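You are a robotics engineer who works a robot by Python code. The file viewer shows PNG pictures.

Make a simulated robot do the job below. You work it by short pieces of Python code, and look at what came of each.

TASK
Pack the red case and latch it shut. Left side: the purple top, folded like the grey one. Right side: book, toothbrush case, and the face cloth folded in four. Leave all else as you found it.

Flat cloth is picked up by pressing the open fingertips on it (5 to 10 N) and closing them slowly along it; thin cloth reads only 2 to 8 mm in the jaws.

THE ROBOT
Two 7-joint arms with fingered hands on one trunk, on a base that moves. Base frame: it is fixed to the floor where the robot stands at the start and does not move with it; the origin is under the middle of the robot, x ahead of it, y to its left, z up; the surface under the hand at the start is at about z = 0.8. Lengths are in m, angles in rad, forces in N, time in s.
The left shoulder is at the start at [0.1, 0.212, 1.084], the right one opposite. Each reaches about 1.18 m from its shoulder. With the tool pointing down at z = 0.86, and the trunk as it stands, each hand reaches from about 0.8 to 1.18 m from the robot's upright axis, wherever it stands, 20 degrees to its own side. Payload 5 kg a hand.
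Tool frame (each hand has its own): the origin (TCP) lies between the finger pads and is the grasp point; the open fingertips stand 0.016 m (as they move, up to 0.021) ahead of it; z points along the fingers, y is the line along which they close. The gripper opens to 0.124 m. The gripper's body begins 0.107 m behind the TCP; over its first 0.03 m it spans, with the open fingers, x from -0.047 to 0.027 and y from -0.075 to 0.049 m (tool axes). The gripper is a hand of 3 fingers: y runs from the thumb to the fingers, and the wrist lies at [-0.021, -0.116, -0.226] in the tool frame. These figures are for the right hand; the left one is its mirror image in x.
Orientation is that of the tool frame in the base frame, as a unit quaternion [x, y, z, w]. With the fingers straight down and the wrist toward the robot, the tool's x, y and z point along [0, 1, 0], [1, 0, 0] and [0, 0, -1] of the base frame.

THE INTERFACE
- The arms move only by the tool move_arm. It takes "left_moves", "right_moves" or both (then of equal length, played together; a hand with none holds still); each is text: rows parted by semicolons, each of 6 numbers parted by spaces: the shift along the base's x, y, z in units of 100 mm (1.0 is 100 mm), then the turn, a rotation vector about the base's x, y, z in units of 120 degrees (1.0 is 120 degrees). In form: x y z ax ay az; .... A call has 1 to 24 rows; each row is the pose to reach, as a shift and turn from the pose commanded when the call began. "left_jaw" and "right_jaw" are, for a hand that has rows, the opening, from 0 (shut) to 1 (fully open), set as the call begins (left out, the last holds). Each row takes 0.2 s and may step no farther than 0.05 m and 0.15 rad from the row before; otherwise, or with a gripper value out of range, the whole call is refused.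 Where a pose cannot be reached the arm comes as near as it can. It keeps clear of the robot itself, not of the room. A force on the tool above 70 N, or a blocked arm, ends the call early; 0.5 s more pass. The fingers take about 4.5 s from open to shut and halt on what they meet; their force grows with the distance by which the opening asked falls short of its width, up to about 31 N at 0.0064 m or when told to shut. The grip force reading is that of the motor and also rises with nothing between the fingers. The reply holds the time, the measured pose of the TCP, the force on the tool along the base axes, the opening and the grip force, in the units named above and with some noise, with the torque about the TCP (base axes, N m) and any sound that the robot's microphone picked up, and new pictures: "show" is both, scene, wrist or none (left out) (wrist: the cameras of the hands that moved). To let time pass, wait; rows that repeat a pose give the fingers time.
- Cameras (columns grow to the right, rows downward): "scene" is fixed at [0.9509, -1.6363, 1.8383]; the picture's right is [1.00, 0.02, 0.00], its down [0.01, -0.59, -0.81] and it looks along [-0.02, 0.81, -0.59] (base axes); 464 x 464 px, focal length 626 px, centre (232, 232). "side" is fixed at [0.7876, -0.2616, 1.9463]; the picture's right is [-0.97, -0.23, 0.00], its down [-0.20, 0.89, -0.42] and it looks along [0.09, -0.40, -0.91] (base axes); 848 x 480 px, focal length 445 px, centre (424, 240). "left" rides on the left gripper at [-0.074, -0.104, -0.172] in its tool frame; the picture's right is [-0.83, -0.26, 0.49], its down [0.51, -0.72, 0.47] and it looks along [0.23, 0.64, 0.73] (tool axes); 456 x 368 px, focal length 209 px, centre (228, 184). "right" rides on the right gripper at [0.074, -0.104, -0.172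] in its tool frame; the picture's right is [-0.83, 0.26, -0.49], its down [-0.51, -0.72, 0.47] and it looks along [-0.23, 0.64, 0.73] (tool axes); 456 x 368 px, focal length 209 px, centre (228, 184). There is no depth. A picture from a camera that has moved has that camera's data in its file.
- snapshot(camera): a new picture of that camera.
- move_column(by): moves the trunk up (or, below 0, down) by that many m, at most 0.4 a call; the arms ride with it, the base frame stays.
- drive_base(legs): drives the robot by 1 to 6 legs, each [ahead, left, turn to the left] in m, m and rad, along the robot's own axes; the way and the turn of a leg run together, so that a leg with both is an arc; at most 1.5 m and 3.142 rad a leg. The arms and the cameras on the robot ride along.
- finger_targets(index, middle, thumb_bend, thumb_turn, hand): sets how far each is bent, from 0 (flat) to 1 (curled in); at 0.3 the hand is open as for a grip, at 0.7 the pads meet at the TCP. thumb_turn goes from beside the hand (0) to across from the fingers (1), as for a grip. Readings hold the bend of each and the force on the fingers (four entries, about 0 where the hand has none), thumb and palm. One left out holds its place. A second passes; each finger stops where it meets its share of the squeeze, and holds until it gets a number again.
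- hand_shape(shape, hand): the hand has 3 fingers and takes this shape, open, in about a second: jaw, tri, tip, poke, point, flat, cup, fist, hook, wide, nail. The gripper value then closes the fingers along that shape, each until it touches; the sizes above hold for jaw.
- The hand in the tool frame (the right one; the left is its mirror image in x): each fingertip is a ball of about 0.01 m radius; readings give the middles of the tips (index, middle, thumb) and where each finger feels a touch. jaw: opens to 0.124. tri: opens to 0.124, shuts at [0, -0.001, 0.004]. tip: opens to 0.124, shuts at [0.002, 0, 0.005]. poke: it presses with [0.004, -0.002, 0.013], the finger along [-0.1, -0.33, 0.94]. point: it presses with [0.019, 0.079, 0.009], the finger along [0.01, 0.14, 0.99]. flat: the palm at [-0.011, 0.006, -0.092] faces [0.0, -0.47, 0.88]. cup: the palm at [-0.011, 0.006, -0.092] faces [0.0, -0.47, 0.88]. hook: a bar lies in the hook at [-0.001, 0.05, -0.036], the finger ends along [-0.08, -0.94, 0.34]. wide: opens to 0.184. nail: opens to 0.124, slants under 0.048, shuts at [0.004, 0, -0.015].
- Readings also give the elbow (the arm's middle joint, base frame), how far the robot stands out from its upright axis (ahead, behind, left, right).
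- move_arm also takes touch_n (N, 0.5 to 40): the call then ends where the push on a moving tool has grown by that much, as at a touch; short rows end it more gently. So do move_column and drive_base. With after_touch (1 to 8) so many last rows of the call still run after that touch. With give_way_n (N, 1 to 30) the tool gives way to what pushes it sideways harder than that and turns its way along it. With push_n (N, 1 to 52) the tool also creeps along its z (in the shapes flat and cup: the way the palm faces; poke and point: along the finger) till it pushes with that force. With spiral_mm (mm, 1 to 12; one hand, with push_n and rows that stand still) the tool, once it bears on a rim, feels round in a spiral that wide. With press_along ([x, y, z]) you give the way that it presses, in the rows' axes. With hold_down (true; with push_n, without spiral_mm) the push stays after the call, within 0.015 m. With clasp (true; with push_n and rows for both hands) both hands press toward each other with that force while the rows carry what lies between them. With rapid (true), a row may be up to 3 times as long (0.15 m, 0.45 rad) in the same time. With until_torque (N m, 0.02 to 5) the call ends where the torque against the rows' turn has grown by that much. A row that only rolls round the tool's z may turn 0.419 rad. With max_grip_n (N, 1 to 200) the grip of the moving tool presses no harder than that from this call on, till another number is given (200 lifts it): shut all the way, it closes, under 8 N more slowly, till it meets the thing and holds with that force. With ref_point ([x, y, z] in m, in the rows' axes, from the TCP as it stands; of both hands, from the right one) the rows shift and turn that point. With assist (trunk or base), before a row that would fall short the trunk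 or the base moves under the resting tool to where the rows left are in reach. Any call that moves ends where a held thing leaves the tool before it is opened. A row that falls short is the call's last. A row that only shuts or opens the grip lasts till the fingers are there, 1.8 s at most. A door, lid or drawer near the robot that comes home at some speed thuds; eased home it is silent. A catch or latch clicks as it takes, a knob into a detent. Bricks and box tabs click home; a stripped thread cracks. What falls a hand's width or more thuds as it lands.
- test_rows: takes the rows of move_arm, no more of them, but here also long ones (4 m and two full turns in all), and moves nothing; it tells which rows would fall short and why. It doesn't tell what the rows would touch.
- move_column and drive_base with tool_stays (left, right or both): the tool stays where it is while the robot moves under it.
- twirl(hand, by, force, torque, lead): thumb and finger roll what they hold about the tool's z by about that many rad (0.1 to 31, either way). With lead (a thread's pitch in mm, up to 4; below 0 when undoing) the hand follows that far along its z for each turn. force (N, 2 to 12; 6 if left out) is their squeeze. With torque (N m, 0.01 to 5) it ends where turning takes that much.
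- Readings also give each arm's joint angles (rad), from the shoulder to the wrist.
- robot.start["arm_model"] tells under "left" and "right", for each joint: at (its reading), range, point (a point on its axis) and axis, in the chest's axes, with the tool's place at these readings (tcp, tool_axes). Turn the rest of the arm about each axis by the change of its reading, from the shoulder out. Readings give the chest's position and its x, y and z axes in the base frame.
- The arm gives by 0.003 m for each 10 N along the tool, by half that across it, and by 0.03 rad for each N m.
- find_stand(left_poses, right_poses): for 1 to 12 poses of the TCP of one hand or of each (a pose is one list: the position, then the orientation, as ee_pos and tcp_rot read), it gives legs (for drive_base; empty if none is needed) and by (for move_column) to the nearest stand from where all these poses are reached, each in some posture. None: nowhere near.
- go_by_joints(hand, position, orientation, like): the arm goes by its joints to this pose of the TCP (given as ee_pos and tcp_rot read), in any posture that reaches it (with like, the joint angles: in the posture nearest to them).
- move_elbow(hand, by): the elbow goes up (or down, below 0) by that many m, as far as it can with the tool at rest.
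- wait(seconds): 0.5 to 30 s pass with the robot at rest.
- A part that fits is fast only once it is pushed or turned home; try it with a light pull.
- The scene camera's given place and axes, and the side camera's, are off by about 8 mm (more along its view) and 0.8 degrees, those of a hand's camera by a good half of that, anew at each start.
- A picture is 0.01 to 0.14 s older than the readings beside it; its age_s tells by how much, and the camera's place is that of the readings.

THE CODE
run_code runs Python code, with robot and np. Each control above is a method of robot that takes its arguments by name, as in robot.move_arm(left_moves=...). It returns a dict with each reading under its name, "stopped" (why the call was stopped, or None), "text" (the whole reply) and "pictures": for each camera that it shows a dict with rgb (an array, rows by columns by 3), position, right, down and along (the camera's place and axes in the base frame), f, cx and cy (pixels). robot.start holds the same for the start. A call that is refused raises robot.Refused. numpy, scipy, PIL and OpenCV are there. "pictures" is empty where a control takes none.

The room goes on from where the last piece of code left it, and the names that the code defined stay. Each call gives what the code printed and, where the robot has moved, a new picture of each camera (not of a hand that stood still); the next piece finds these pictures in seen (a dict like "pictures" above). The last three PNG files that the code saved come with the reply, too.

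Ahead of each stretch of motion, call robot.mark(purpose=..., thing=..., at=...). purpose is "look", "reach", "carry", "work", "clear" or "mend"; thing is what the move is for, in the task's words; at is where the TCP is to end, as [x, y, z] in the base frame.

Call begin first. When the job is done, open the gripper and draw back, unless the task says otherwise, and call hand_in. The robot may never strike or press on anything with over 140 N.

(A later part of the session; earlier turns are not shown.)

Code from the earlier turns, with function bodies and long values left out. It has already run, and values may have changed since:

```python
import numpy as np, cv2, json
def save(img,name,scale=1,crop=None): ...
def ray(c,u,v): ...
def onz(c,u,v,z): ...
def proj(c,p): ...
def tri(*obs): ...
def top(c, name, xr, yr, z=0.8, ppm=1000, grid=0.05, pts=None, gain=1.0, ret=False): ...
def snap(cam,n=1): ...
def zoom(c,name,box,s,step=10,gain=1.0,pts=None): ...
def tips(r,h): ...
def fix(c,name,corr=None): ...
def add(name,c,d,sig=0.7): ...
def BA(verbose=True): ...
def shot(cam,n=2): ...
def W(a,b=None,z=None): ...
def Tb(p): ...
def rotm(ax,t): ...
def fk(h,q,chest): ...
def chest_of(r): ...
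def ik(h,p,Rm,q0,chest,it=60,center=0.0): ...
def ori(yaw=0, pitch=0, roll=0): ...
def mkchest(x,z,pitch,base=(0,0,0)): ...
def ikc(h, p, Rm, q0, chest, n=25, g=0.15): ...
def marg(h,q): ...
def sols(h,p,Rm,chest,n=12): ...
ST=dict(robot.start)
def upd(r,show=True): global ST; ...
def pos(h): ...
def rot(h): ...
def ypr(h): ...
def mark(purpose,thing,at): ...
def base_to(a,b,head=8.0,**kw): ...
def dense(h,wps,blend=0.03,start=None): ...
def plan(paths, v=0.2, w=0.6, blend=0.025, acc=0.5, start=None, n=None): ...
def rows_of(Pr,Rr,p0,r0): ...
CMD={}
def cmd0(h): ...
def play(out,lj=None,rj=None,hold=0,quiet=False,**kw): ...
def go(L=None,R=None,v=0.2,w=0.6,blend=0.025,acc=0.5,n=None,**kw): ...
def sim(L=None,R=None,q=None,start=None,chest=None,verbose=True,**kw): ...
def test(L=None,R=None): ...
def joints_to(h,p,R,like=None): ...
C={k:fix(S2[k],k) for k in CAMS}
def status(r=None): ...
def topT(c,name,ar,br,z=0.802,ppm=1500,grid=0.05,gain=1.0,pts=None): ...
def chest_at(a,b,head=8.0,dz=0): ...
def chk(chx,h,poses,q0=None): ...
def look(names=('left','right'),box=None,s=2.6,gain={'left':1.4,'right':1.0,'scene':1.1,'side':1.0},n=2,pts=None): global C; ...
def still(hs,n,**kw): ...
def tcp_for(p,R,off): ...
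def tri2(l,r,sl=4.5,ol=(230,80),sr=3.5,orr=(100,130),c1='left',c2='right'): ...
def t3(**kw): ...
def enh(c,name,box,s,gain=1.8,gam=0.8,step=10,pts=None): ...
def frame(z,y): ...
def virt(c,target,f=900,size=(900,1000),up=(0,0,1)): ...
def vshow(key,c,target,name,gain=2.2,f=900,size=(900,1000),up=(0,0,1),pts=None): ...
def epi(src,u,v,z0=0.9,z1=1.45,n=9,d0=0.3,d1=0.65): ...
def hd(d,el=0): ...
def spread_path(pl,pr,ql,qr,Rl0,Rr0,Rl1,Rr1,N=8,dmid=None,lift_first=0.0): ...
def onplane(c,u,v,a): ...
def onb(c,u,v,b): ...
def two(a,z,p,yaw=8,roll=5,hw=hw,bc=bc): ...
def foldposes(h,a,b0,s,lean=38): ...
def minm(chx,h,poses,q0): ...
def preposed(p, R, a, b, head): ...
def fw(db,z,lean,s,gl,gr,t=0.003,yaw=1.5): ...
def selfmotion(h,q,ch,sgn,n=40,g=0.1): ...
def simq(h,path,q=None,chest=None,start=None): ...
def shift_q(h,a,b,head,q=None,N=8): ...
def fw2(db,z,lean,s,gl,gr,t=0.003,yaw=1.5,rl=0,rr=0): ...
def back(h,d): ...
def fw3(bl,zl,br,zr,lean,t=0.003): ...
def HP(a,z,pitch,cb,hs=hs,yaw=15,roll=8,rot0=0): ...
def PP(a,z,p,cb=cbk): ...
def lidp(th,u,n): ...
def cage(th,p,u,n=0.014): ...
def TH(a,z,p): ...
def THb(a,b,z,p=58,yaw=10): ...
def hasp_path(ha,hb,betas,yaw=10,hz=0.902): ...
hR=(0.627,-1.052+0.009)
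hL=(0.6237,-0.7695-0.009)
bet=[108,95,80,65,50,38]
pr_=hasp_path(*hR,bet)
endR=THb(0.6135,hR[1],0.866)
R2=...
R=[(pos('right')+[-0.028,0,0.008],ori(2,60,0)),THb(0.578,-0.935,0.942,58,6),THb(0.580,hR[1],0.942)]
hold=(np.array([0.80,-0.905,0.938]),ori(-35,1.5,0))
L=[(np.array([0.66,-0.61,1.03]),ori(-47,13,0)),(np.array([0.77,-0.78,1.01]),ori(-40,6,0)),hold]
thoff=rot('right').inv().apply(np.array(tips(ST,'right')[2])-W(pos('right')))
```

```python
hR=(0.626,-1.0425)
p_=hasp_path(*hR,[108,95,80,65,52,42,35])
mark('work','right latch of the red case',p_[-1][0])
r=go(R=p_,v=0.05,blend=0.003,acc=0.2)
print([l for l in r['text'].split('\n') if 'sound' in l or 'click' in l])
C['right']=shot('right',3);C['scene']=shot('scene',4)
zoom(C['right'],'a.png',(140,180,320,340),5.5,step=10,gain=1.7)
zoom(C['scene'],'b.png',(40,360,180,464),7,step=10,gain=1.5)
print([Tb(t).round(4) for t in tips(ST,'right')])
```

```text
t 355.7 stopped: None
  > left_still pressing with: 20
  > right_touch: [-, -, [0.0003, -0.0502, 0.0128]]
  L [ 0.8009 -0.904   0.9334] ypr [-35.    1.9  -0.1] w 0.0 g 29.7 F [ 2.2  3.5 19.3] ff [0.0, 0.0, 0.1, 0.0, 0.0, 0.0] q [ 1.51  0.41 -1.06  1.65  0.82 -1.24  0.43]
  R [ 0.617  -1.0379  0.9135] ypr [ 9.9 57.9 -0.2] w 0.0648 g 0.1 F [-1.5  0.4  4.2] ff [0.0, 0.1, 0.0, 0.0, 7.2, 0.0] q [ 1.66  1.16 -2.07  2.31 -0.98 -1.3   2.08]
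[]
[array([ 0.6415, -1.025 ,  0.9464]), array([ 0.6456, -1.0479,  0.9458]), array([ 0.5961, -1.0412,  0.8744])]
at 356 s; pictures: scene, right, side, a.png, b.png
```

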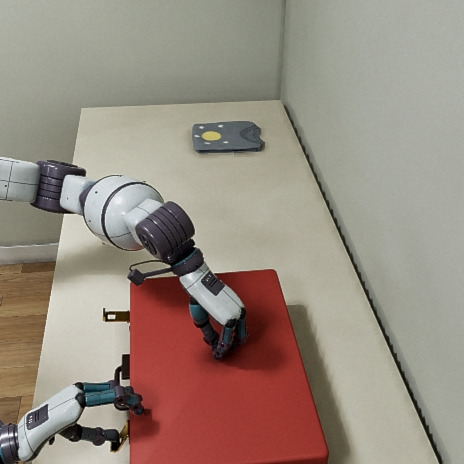

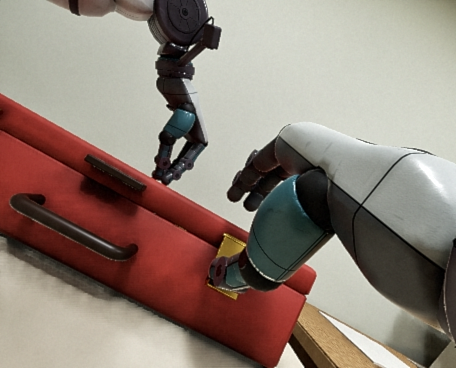

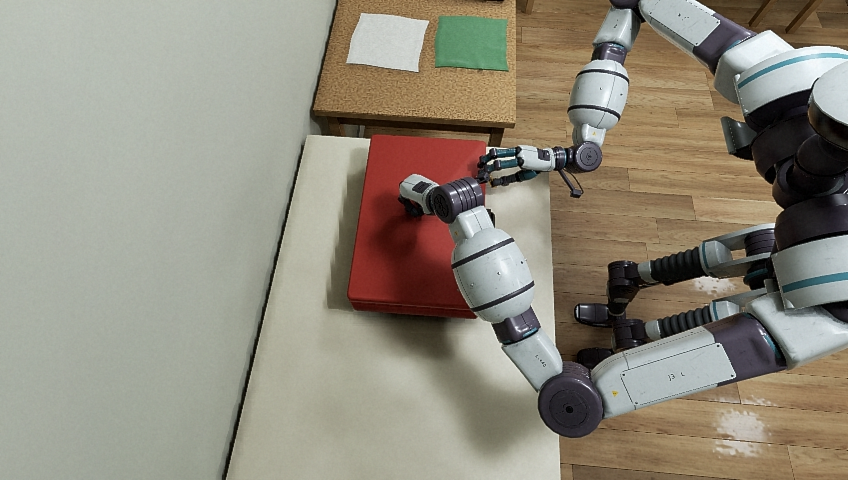

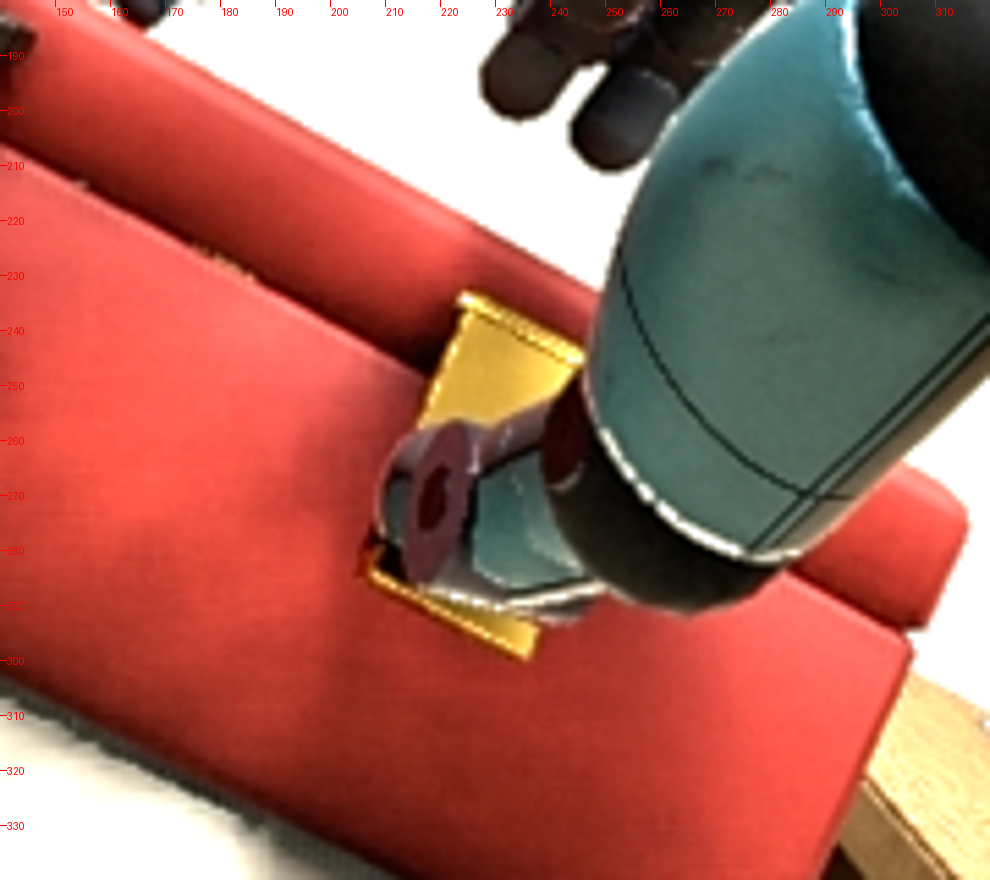

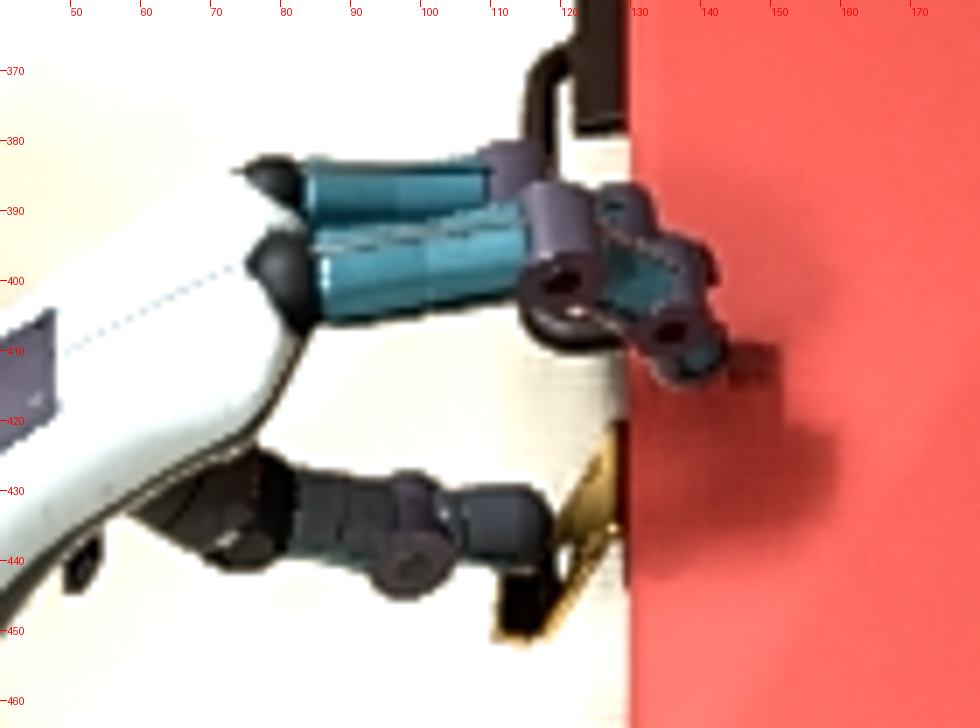

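```python
def snd(r): return [l for l in r['text'].split('\n') if any(w in l.lower() for w in('sound','click','thud','heard'))]
p_=[THb(0.608,hR[1],0.871),THb(0.614,hR[1],0.8685),THb(0.621,hR[1],0.867)]
mark('work','right latch of the red case',p_[-1][0])
r=go(R=p_,v=0.015,blend=0.002,acc=0.1,touch_n=25)
print(snd(r))
C['right']=shot('right',3);C['scene']=shot('scene',4)
zoom(C['right'],'a.png',(140,180,320,340),5.5,step=10,gain=1.7)
zoom(C['scene'],'b.png',(40,360,180,464),7,step=10,gain=1.5)
print([Tb(t).round(4) for t in tips(ST,'right')])
```

```text
t 358.0 stopped: None
  > left_still pressing with: 20
  > right_touch: [-, -, [-0.0058, -0.045, 0.014]]
  > heard: click
  L [ 0.8005 -0.904   0.9333] ypr [-34.9   2.2   0. ] w 0.0 g 30.6 F [ 5.2  2.8 19.5] ff [0.0, 0.0, 0.1, 0.0, 0.0, 0.0] q [ 1.51  0.41 -1.06  1.65  0.82 -1.24  0.43]
  R [ 0.6344 -1.0389  0.9074] ypr [10.  57.   0.4] w 0.0659 g 0.2 F [-13.1   0.1   9.1] ff [0.0, 0.0, 0.0, 0.0, 18.7, 0.1] q [ 1.68  1.14 -2.07  2.28 -0.95 -1.27  2.1 ]
['heard: click']
[array([ 0.6594, -1.0263,  0.94  ]), array([ 0.6636, -1.0492,  0.9391]), array([ 0.615 , -1.0423,  0.8695])]
at 358 s; pictures: scene, right, side, a.png, b.png
```

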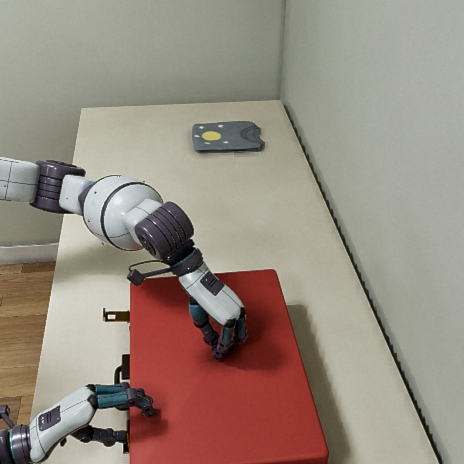

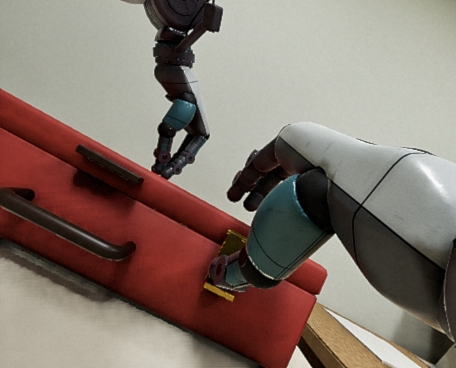

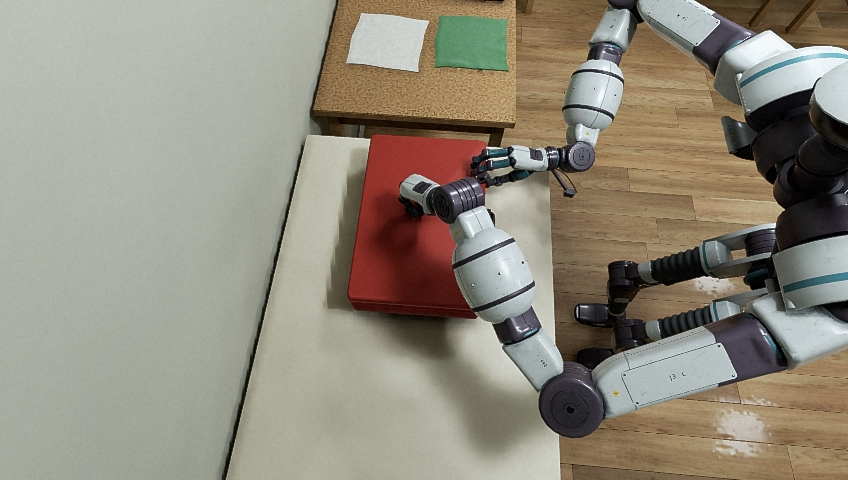

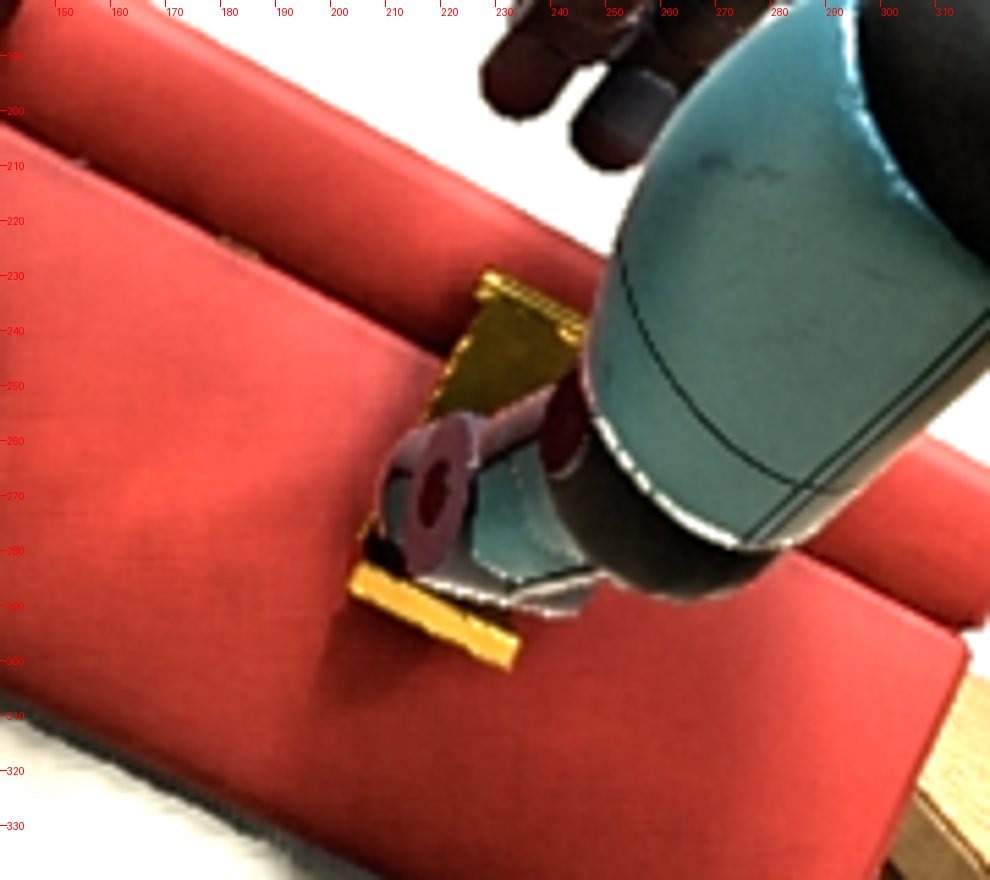

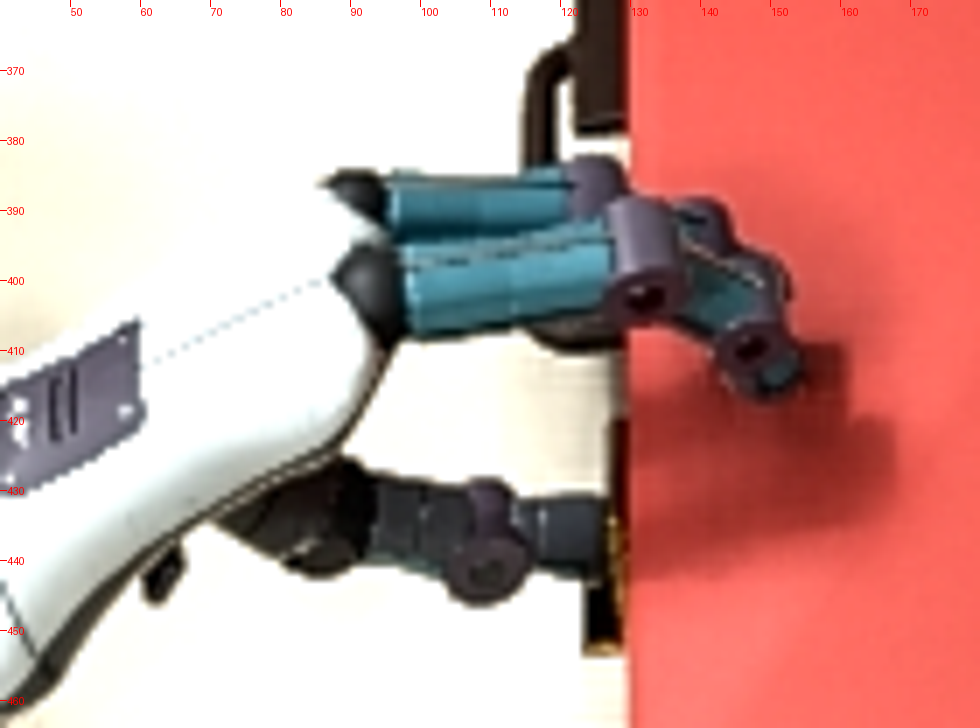

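```python
hL=(0.6237,-0.7785)
R=[THb(0.611,hR[1],0.877),THb(0.585,hR[1]+0.005,0.895),THb(0.575,-0.92,0.915,yaw=12),THb(0.575,-0.84,0.943,yaw=13),THb(0.5775,hL[1],0.942,yaw=13)]
sim(R=R)
mark('reach','left latch of the red case',R[-1][0])
r=go(R=R,v=0.16,blend=0.006,acc=0.35)
print(snd(r))
C['right']=shot('right',3);C['scene']=shot('scene',4);C['side']=shot('side',4)
zoom(C['right'],'a.png',(140,190,456,368),3.4,step=10,gain=1.5)
zoom(C['scene'],'b.png',(40,260,180,464),5,step=10,gain=1.5)
zoom(C['side'],'c.png',(450,150,570,300),6.5,step=10,gain=1.3)
print([Tb(t).round(4) for t in tips(ST,'right')])
```

```text
right rows 10 min margin 0.10 max err 0.000 q end [ 1.21  0.6  -1.47  2.34 -0.8  -1.4   1.41] elbow end [ 0.36 -1.29  0.95] elbow zmin 0.95
t 361.5 stopped: None
  > left_still pressing with: 20
  L [ 0.799  -0.907   0.9333] ypr [-35.2   2.1  -0.5] w 0.0 g 29.7 F [-3.  -1.2 20. ] ff [0.0, 0.0, 0.1, 0.1, 0.0, 0.0] q [ 1.51  0.41 -1.05  1.66  0.83 -1.24  0.43]
  R [ 0.6054 -0.7757  0.9759] ypr [12.9 59.3 -0.5] w 0.0656 g 0.2 F [ 1.5 -0.5 -1.4] ff [0.0, 0.1, 0.1, 0.0, 0.1, 0.1] q [ 1.63  0.56 -1.9   2.31 -0.72 -1.65  1.7 ]
[]
[array([ 0.6284, -0.7616,  1.0094]), array([ 0.6338, -0.7843,  1.0089]), array([ 0.5878, -0.7814,  0.9372])]
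at 362 s; pictures: scene, right, left, side, a.png, b.png, c.png
```

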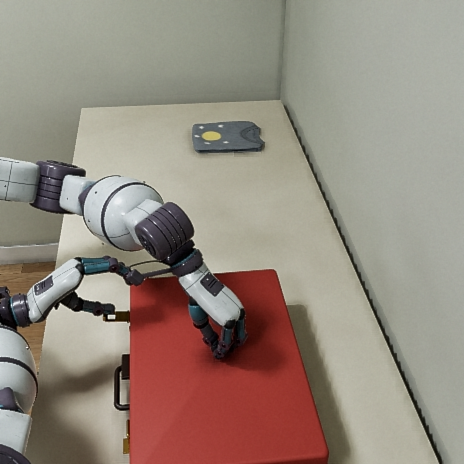

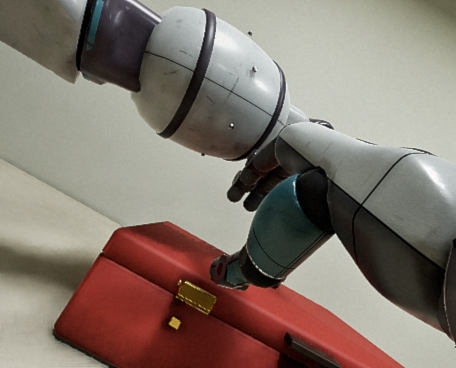

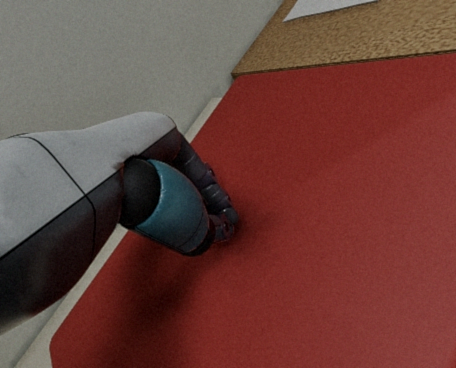

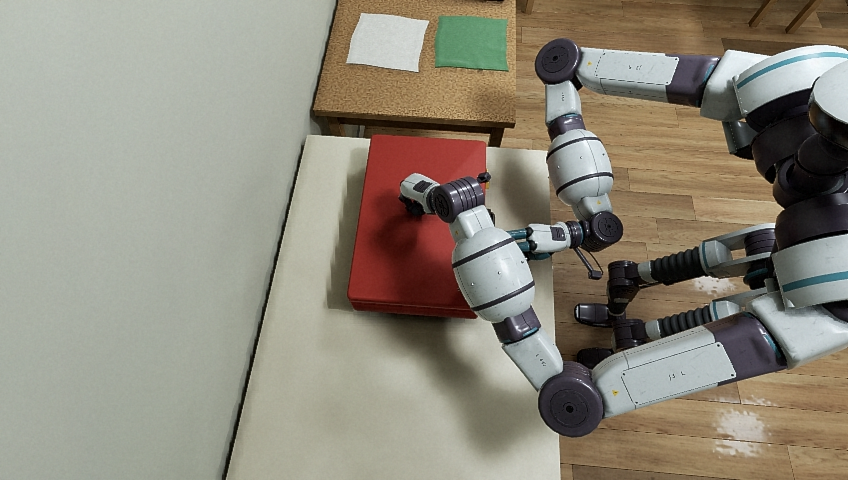

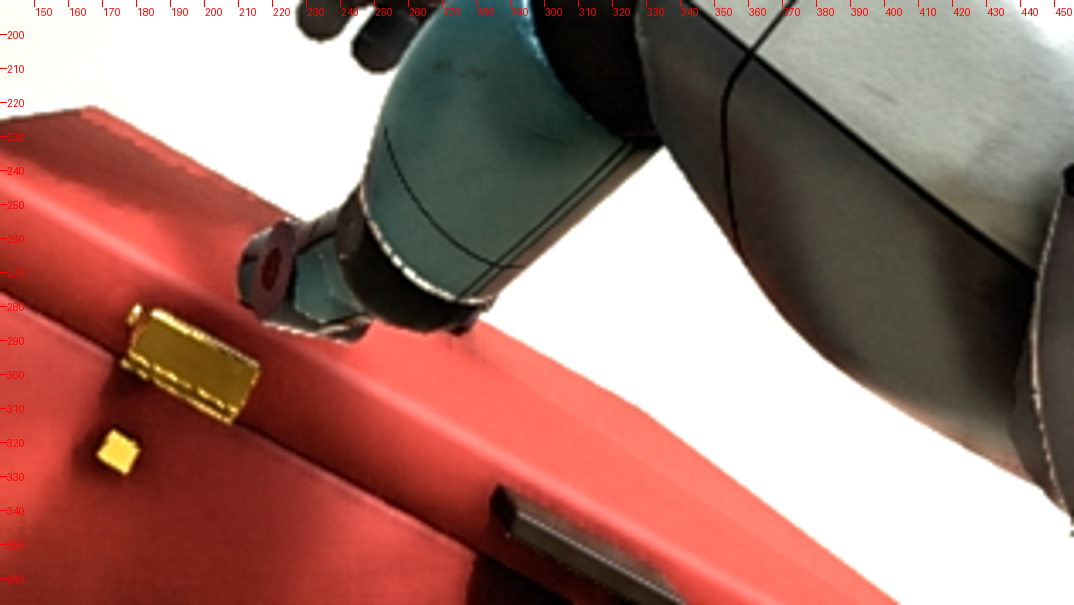

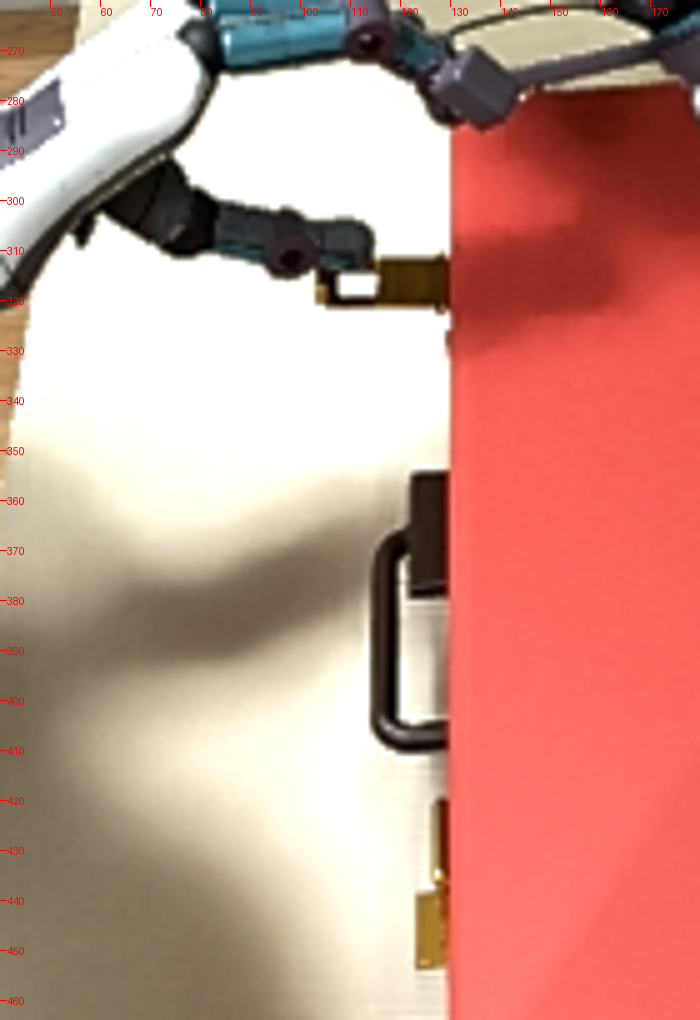

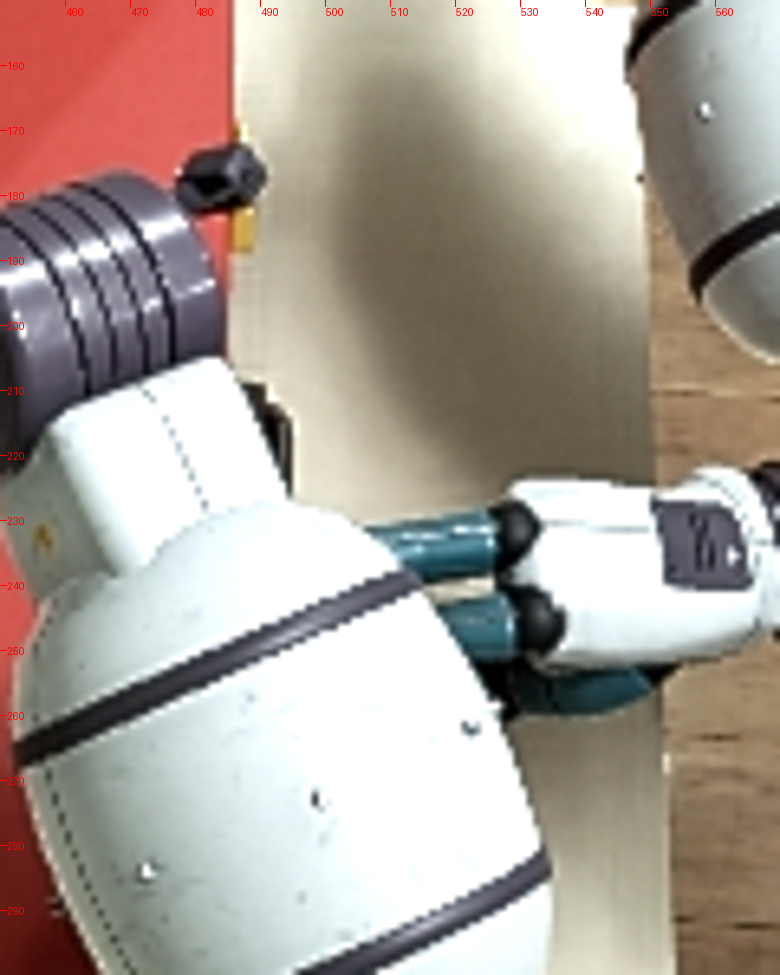

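```python
CMD.pop('right',None)
thoff=rot('right').inv().apply(np.array(tips(ST,'right')[2])-W(pos('right')));print(thoff)
print('hinge L',t3(right=(179.5,281.5),scene=(128.5,311)),'catch',t3(right=(174.5,323),scene=(129.5,328)))
p_=[THb(0.579,hL[1],0.933,yaw=13)]+hasp_path(*hL,[95,80,65,52,42,35],yaw=13,hz=0.903)
mark('work','left latch of the red case',p_[-1][0])
r=go(R=p_,v=0.05,blend=0.003,acc=0.2)
print(snd(r))
print([Tb(t).round(4) for t in tips(ST,'right')])
C['right']=shot('right',3);C['scene']=shot('scene',4)
zoom(C['right'],'a.png',(140,180,320,340),5.5,step=10,gain=1.7)
zoom(C['scene'],'b.png',(40,260,180,380),7,step=10,gain=1.5)
```

```text
[-0.0012 -0.0427  0.0039]
hinge L (array([ 0.6231, -0.7549,  0.9023]), array([0.0005, 0.0005])) catch (array([ 0.6221, -0.7703,  0.8667]), array([0.001, 0.001]))
t 364.0 stopped: None
  > left_still pressing with: 20
  > right_touch: [-, -, [-0.0022, -0.0503, 0.0122]]
  L [ 0.7989 -0.907   0.9333] ypr [-35.2   2.1  -0.5] w 0.0 g 30.2 F [-2.2 -1.5 19.9] ff [0.1, 0.0, 0.0, 0.0, 0.0, 0.0] q [ 1.5   0.41 -1.05  1.66  0.83 -1.24  0.43]
  R [ 0.6155 -0.7725  0.9117] ypr [12.8 57.7 -0. ] w 0.0659 g 0.0 F [-0.1 -0.7  2.8] ff [0.0, 0.1, 0.0, 0.1, 4.5, 0.1] q [ 1.57  0.55 -1.94  2.2  -0.76 -1.61  1.78]
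[]
[array([ 0.6394, -0.7585,  0.9445]), array([ 0.6447, -0.7812,  0.9439]), array([ 0.5957, -0.7767,  0.8716])]
at 364 s; pictures: scene, right, side, a.png, b.png
```

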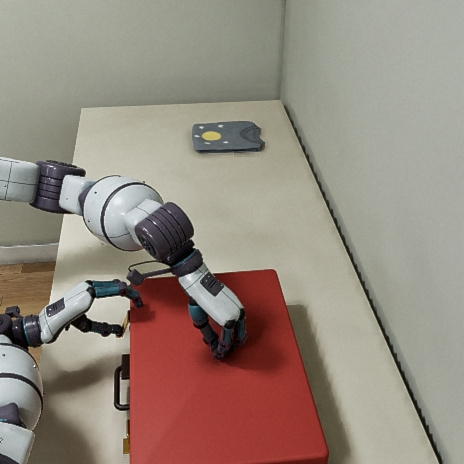

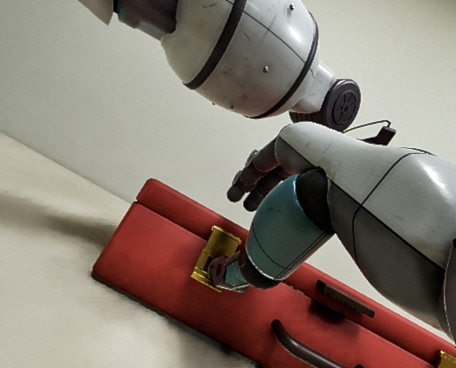

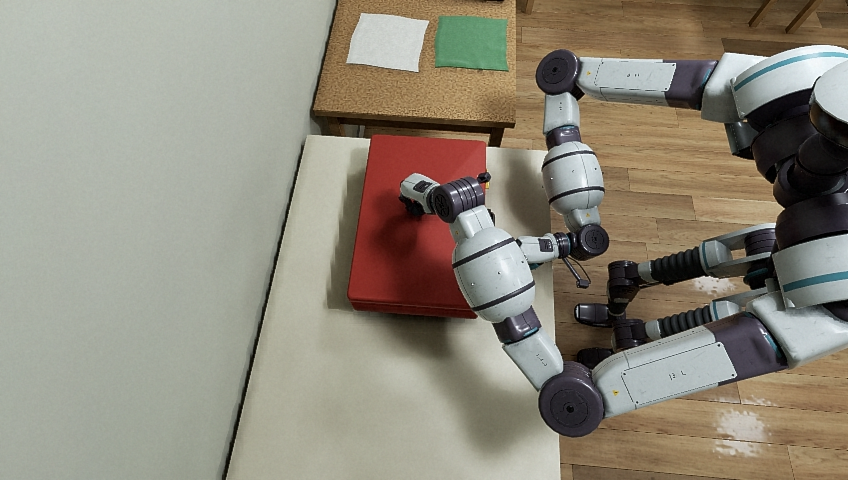

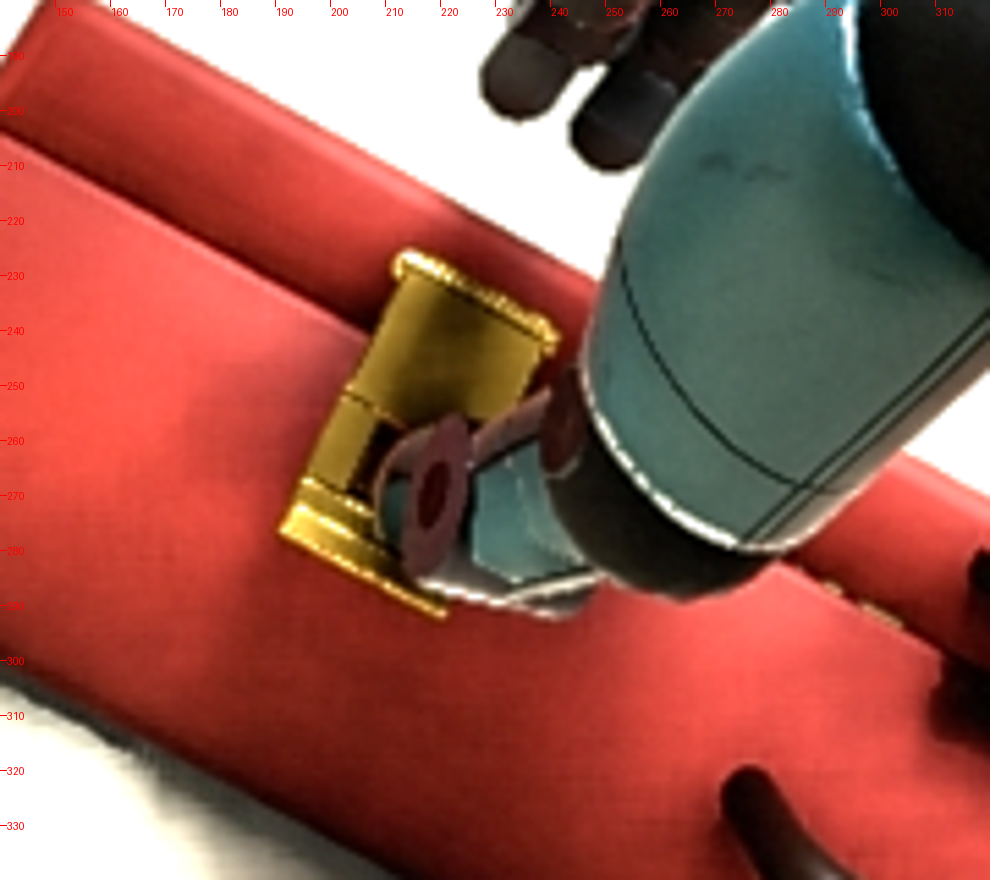

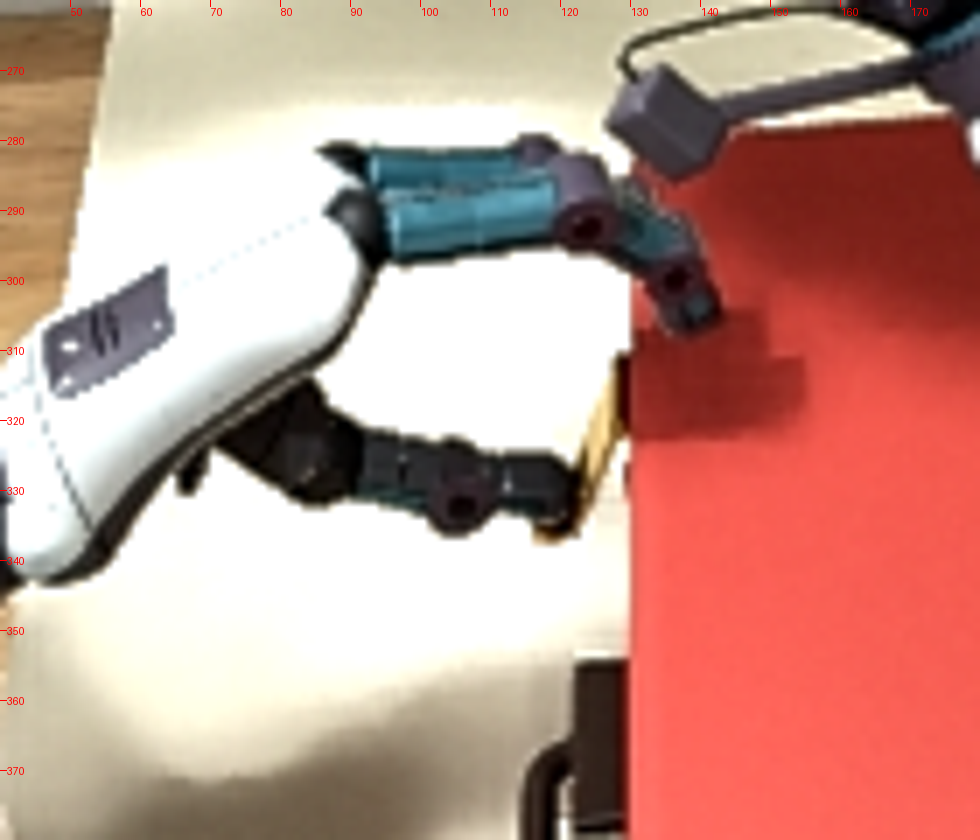

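```python
p_=[THb(0.605,hL[1]+0.001,0.8715,yaw=13),THb(0.611,hL[1]+0.001,0.8695,yaw=13),THb(0.619,hL[1]+0.001,0.868,yaw=13)]
mark('work','left latch of the red case',p_[-1][0])
r=go(R=p_,v=0.015,blend=0.002,acc=0.1,touch_n=25)
print(snd(r))
print([Tb(t).round(4) for t in tips(ST,'right')])
C['right']=shot('right',3);C['scene']=shot('scene',4)
zoom(C['right'],'a.png',(140,180,320,340),5.5,step=10,gain=1.7)
zoom(C['scene'],'b.png',(40,260,180,380),7,step=10,gain=1.5)
```

```text
t 366.3 stopped: None
  > left_still pressing with: 20
  > right_touch: [-, -, [-0.0059, -0.0462, 0.0126]]
  > heard: click
  L [ 0.7987 -0.907   0.9334] ypr [-35.1   2.2  -0.4] w 0.0 g 29.8 F [-1.3 -1.1 19.7] ff [0.1, 0.0, 0.1, 0.0, 0.1, 0.0] q [ 1.5   0.41 -1.05  1.65  0.83 -1.24  0.43]
  R [ 0.6319 -0.7715  0.9073] ypr [12.9 57.1  0.2] w 0.0672 g 0.2 F [-9.4 -1.8  2.5] ff [0.0, 0.0, 0.0, 0.0, 10.9, 0.0] q [ 1.58  0.55 -1.93  2.17 -0.73 -1.57  1.8 ]
['heard: click']
[array([ 0.6562, -0.7576,  0.9399]), array([ 0.6615, -0.7803,  0.9391]), array([ 0.6114, -0.7759,  0.8665])]
at 366 s; pictures: scene, right, side, a.png, b.png
```

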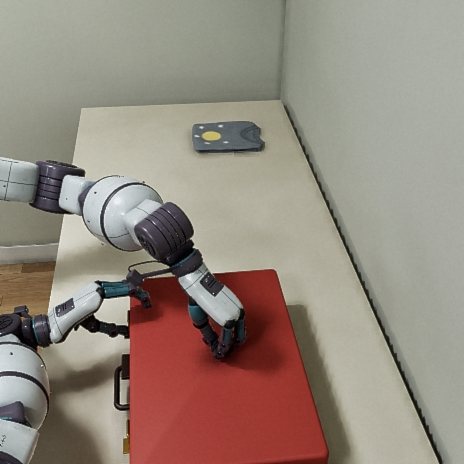

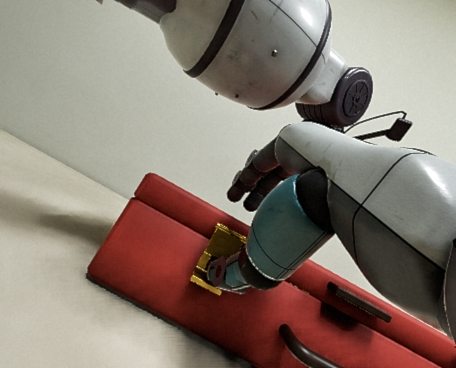

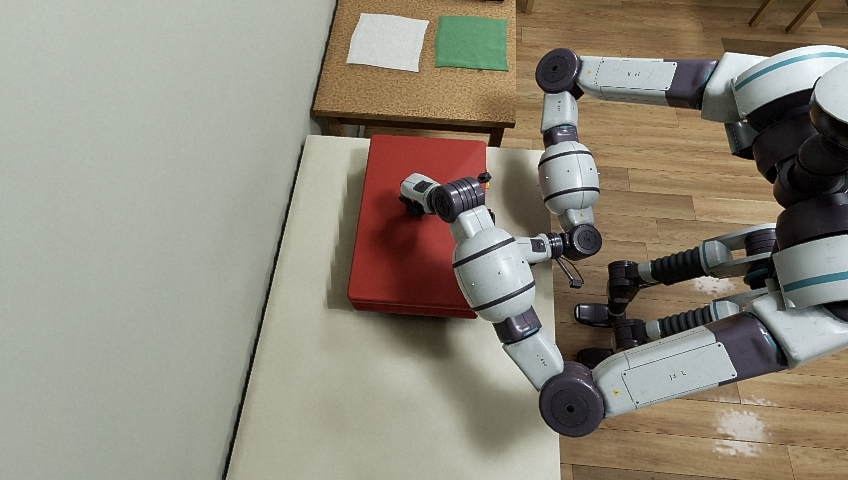

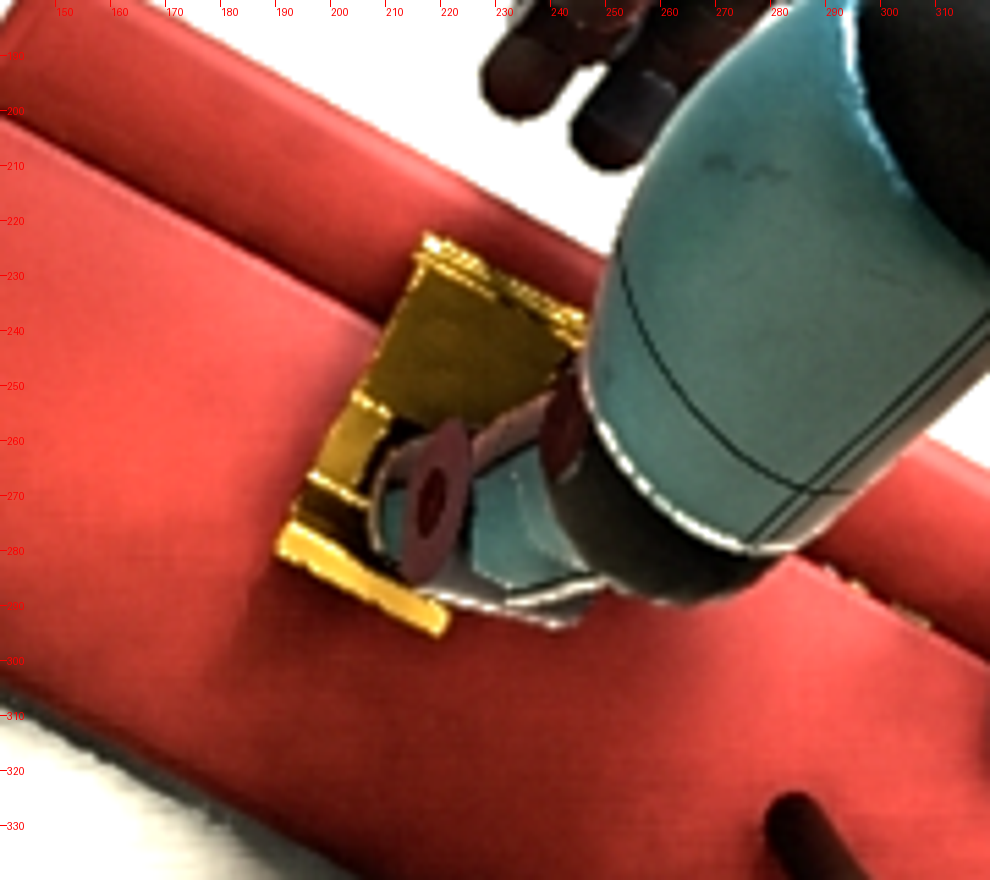

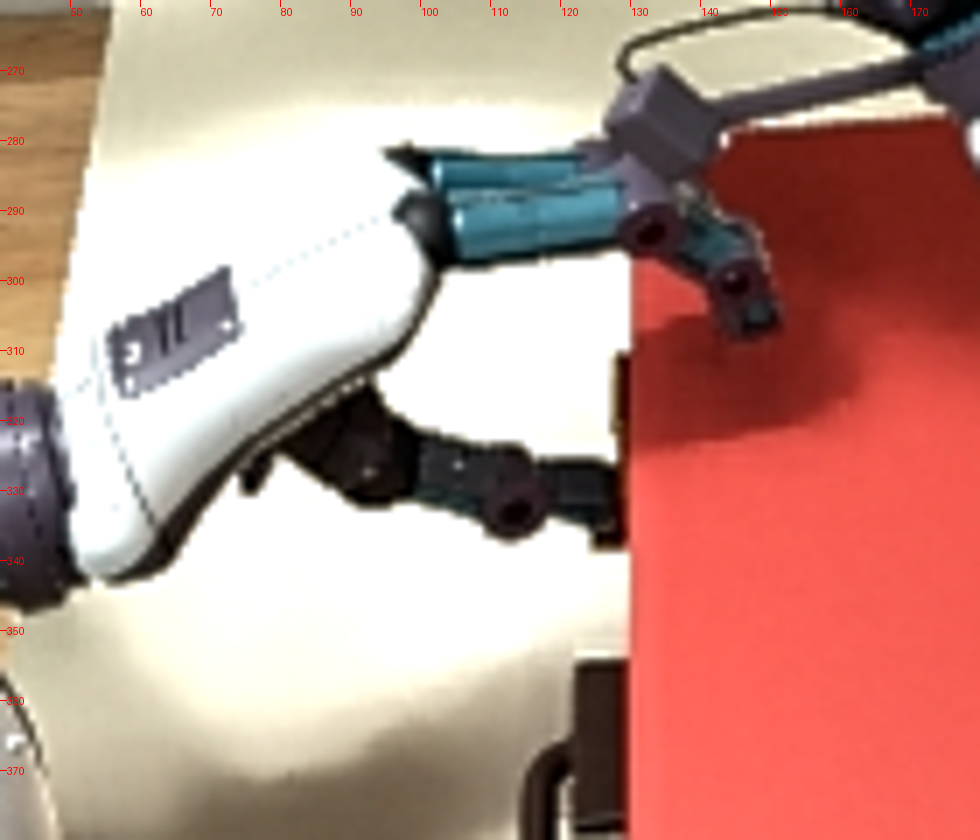

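```python
R=[THb(0.604,hL[1],0.876,yaw=13),THb(0.578,-0.80,0.89,yaw=11),THb(0.582,-0.905,0.886,yaw=4)]
L=[(pos('left')+[0,0,0.025],rot('left')),(np.array([0.76,-0.80,1.06]),ori(-35,5,0)),(np.array([0.66,-0.58,1.08]),ori(-25,10,0))]
sim(L,R)
mark('clear','left latch and lid of the red case',R[-1][0])
r=go(L,R,v=0.17,blend=0.006,acc=0.35,lj=0.6)
print(snd(r));CMD.clear()
thoff=rot('right').inv().apply(np.array(tips(ST,'right')[2])-W(pos('right')))
print([Tb(t).round(4) for t in tips(ST,'right')])
C['right']=shot('right',4);C['scene']=shot('scene',4);C['left']=shot('left',4)
zoom(C['right'],'a.png',(0,100,456,368),2.4,step=20,gain=1.5)
zoom(C['scene'],'b.png',(60,280,180,464),5.5,step=10,gain=1.5)
```

```text
left rows 13 min margin 0.32 max err 0.000 q end [ 1.57  1.26 -0.97  2.2   1.17 -1.05  0.52] elbow end [ 0.23 -0.18  1.19] elbow zmin 1.06
right rows 13 min margin 0.18 max err 0.000 q end [ 0.93  0.8  -1.27  2.33 -0.96 -1.31  1.51] elbow end [ 0.25 -1.37  0.94] elbow zmin 0.94
t 370.3 stopped: None
  L [ 0.6617 -0.578   1.0673] ypr [-24.8   9.2   0.6] w 0.0745 g 0.0 F [ 0.1  0.2 -0.1] ff [0.0, 0.0, 0.0, 0.0, 0.1, 0.0] q [ 1.32  1.18 -0.7   2.2   1.13 -1.15  0.47]
  R [ 0.6066 -0.9023  0.9237] ypr [ 4.5 58.4  0.3] w 0.064 g 0.0 F [ 1.4 -0.7 -1.7] ff [0.0, 0.0, 0.1, 0.0, 0.1, 0.1] q [ 1.57  0.78 -1.97  2.33 -0.84 -1.67  1.82]
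[]
[array([ 0.6319, -0.8921,  0.9569]), array([ 0.6339, -0.9153,  0.9561]), array([ 0.5876, -0.9051,  0.8846])]
at 370 s; pictures: scene, right, left, side, a.png, b.png
```

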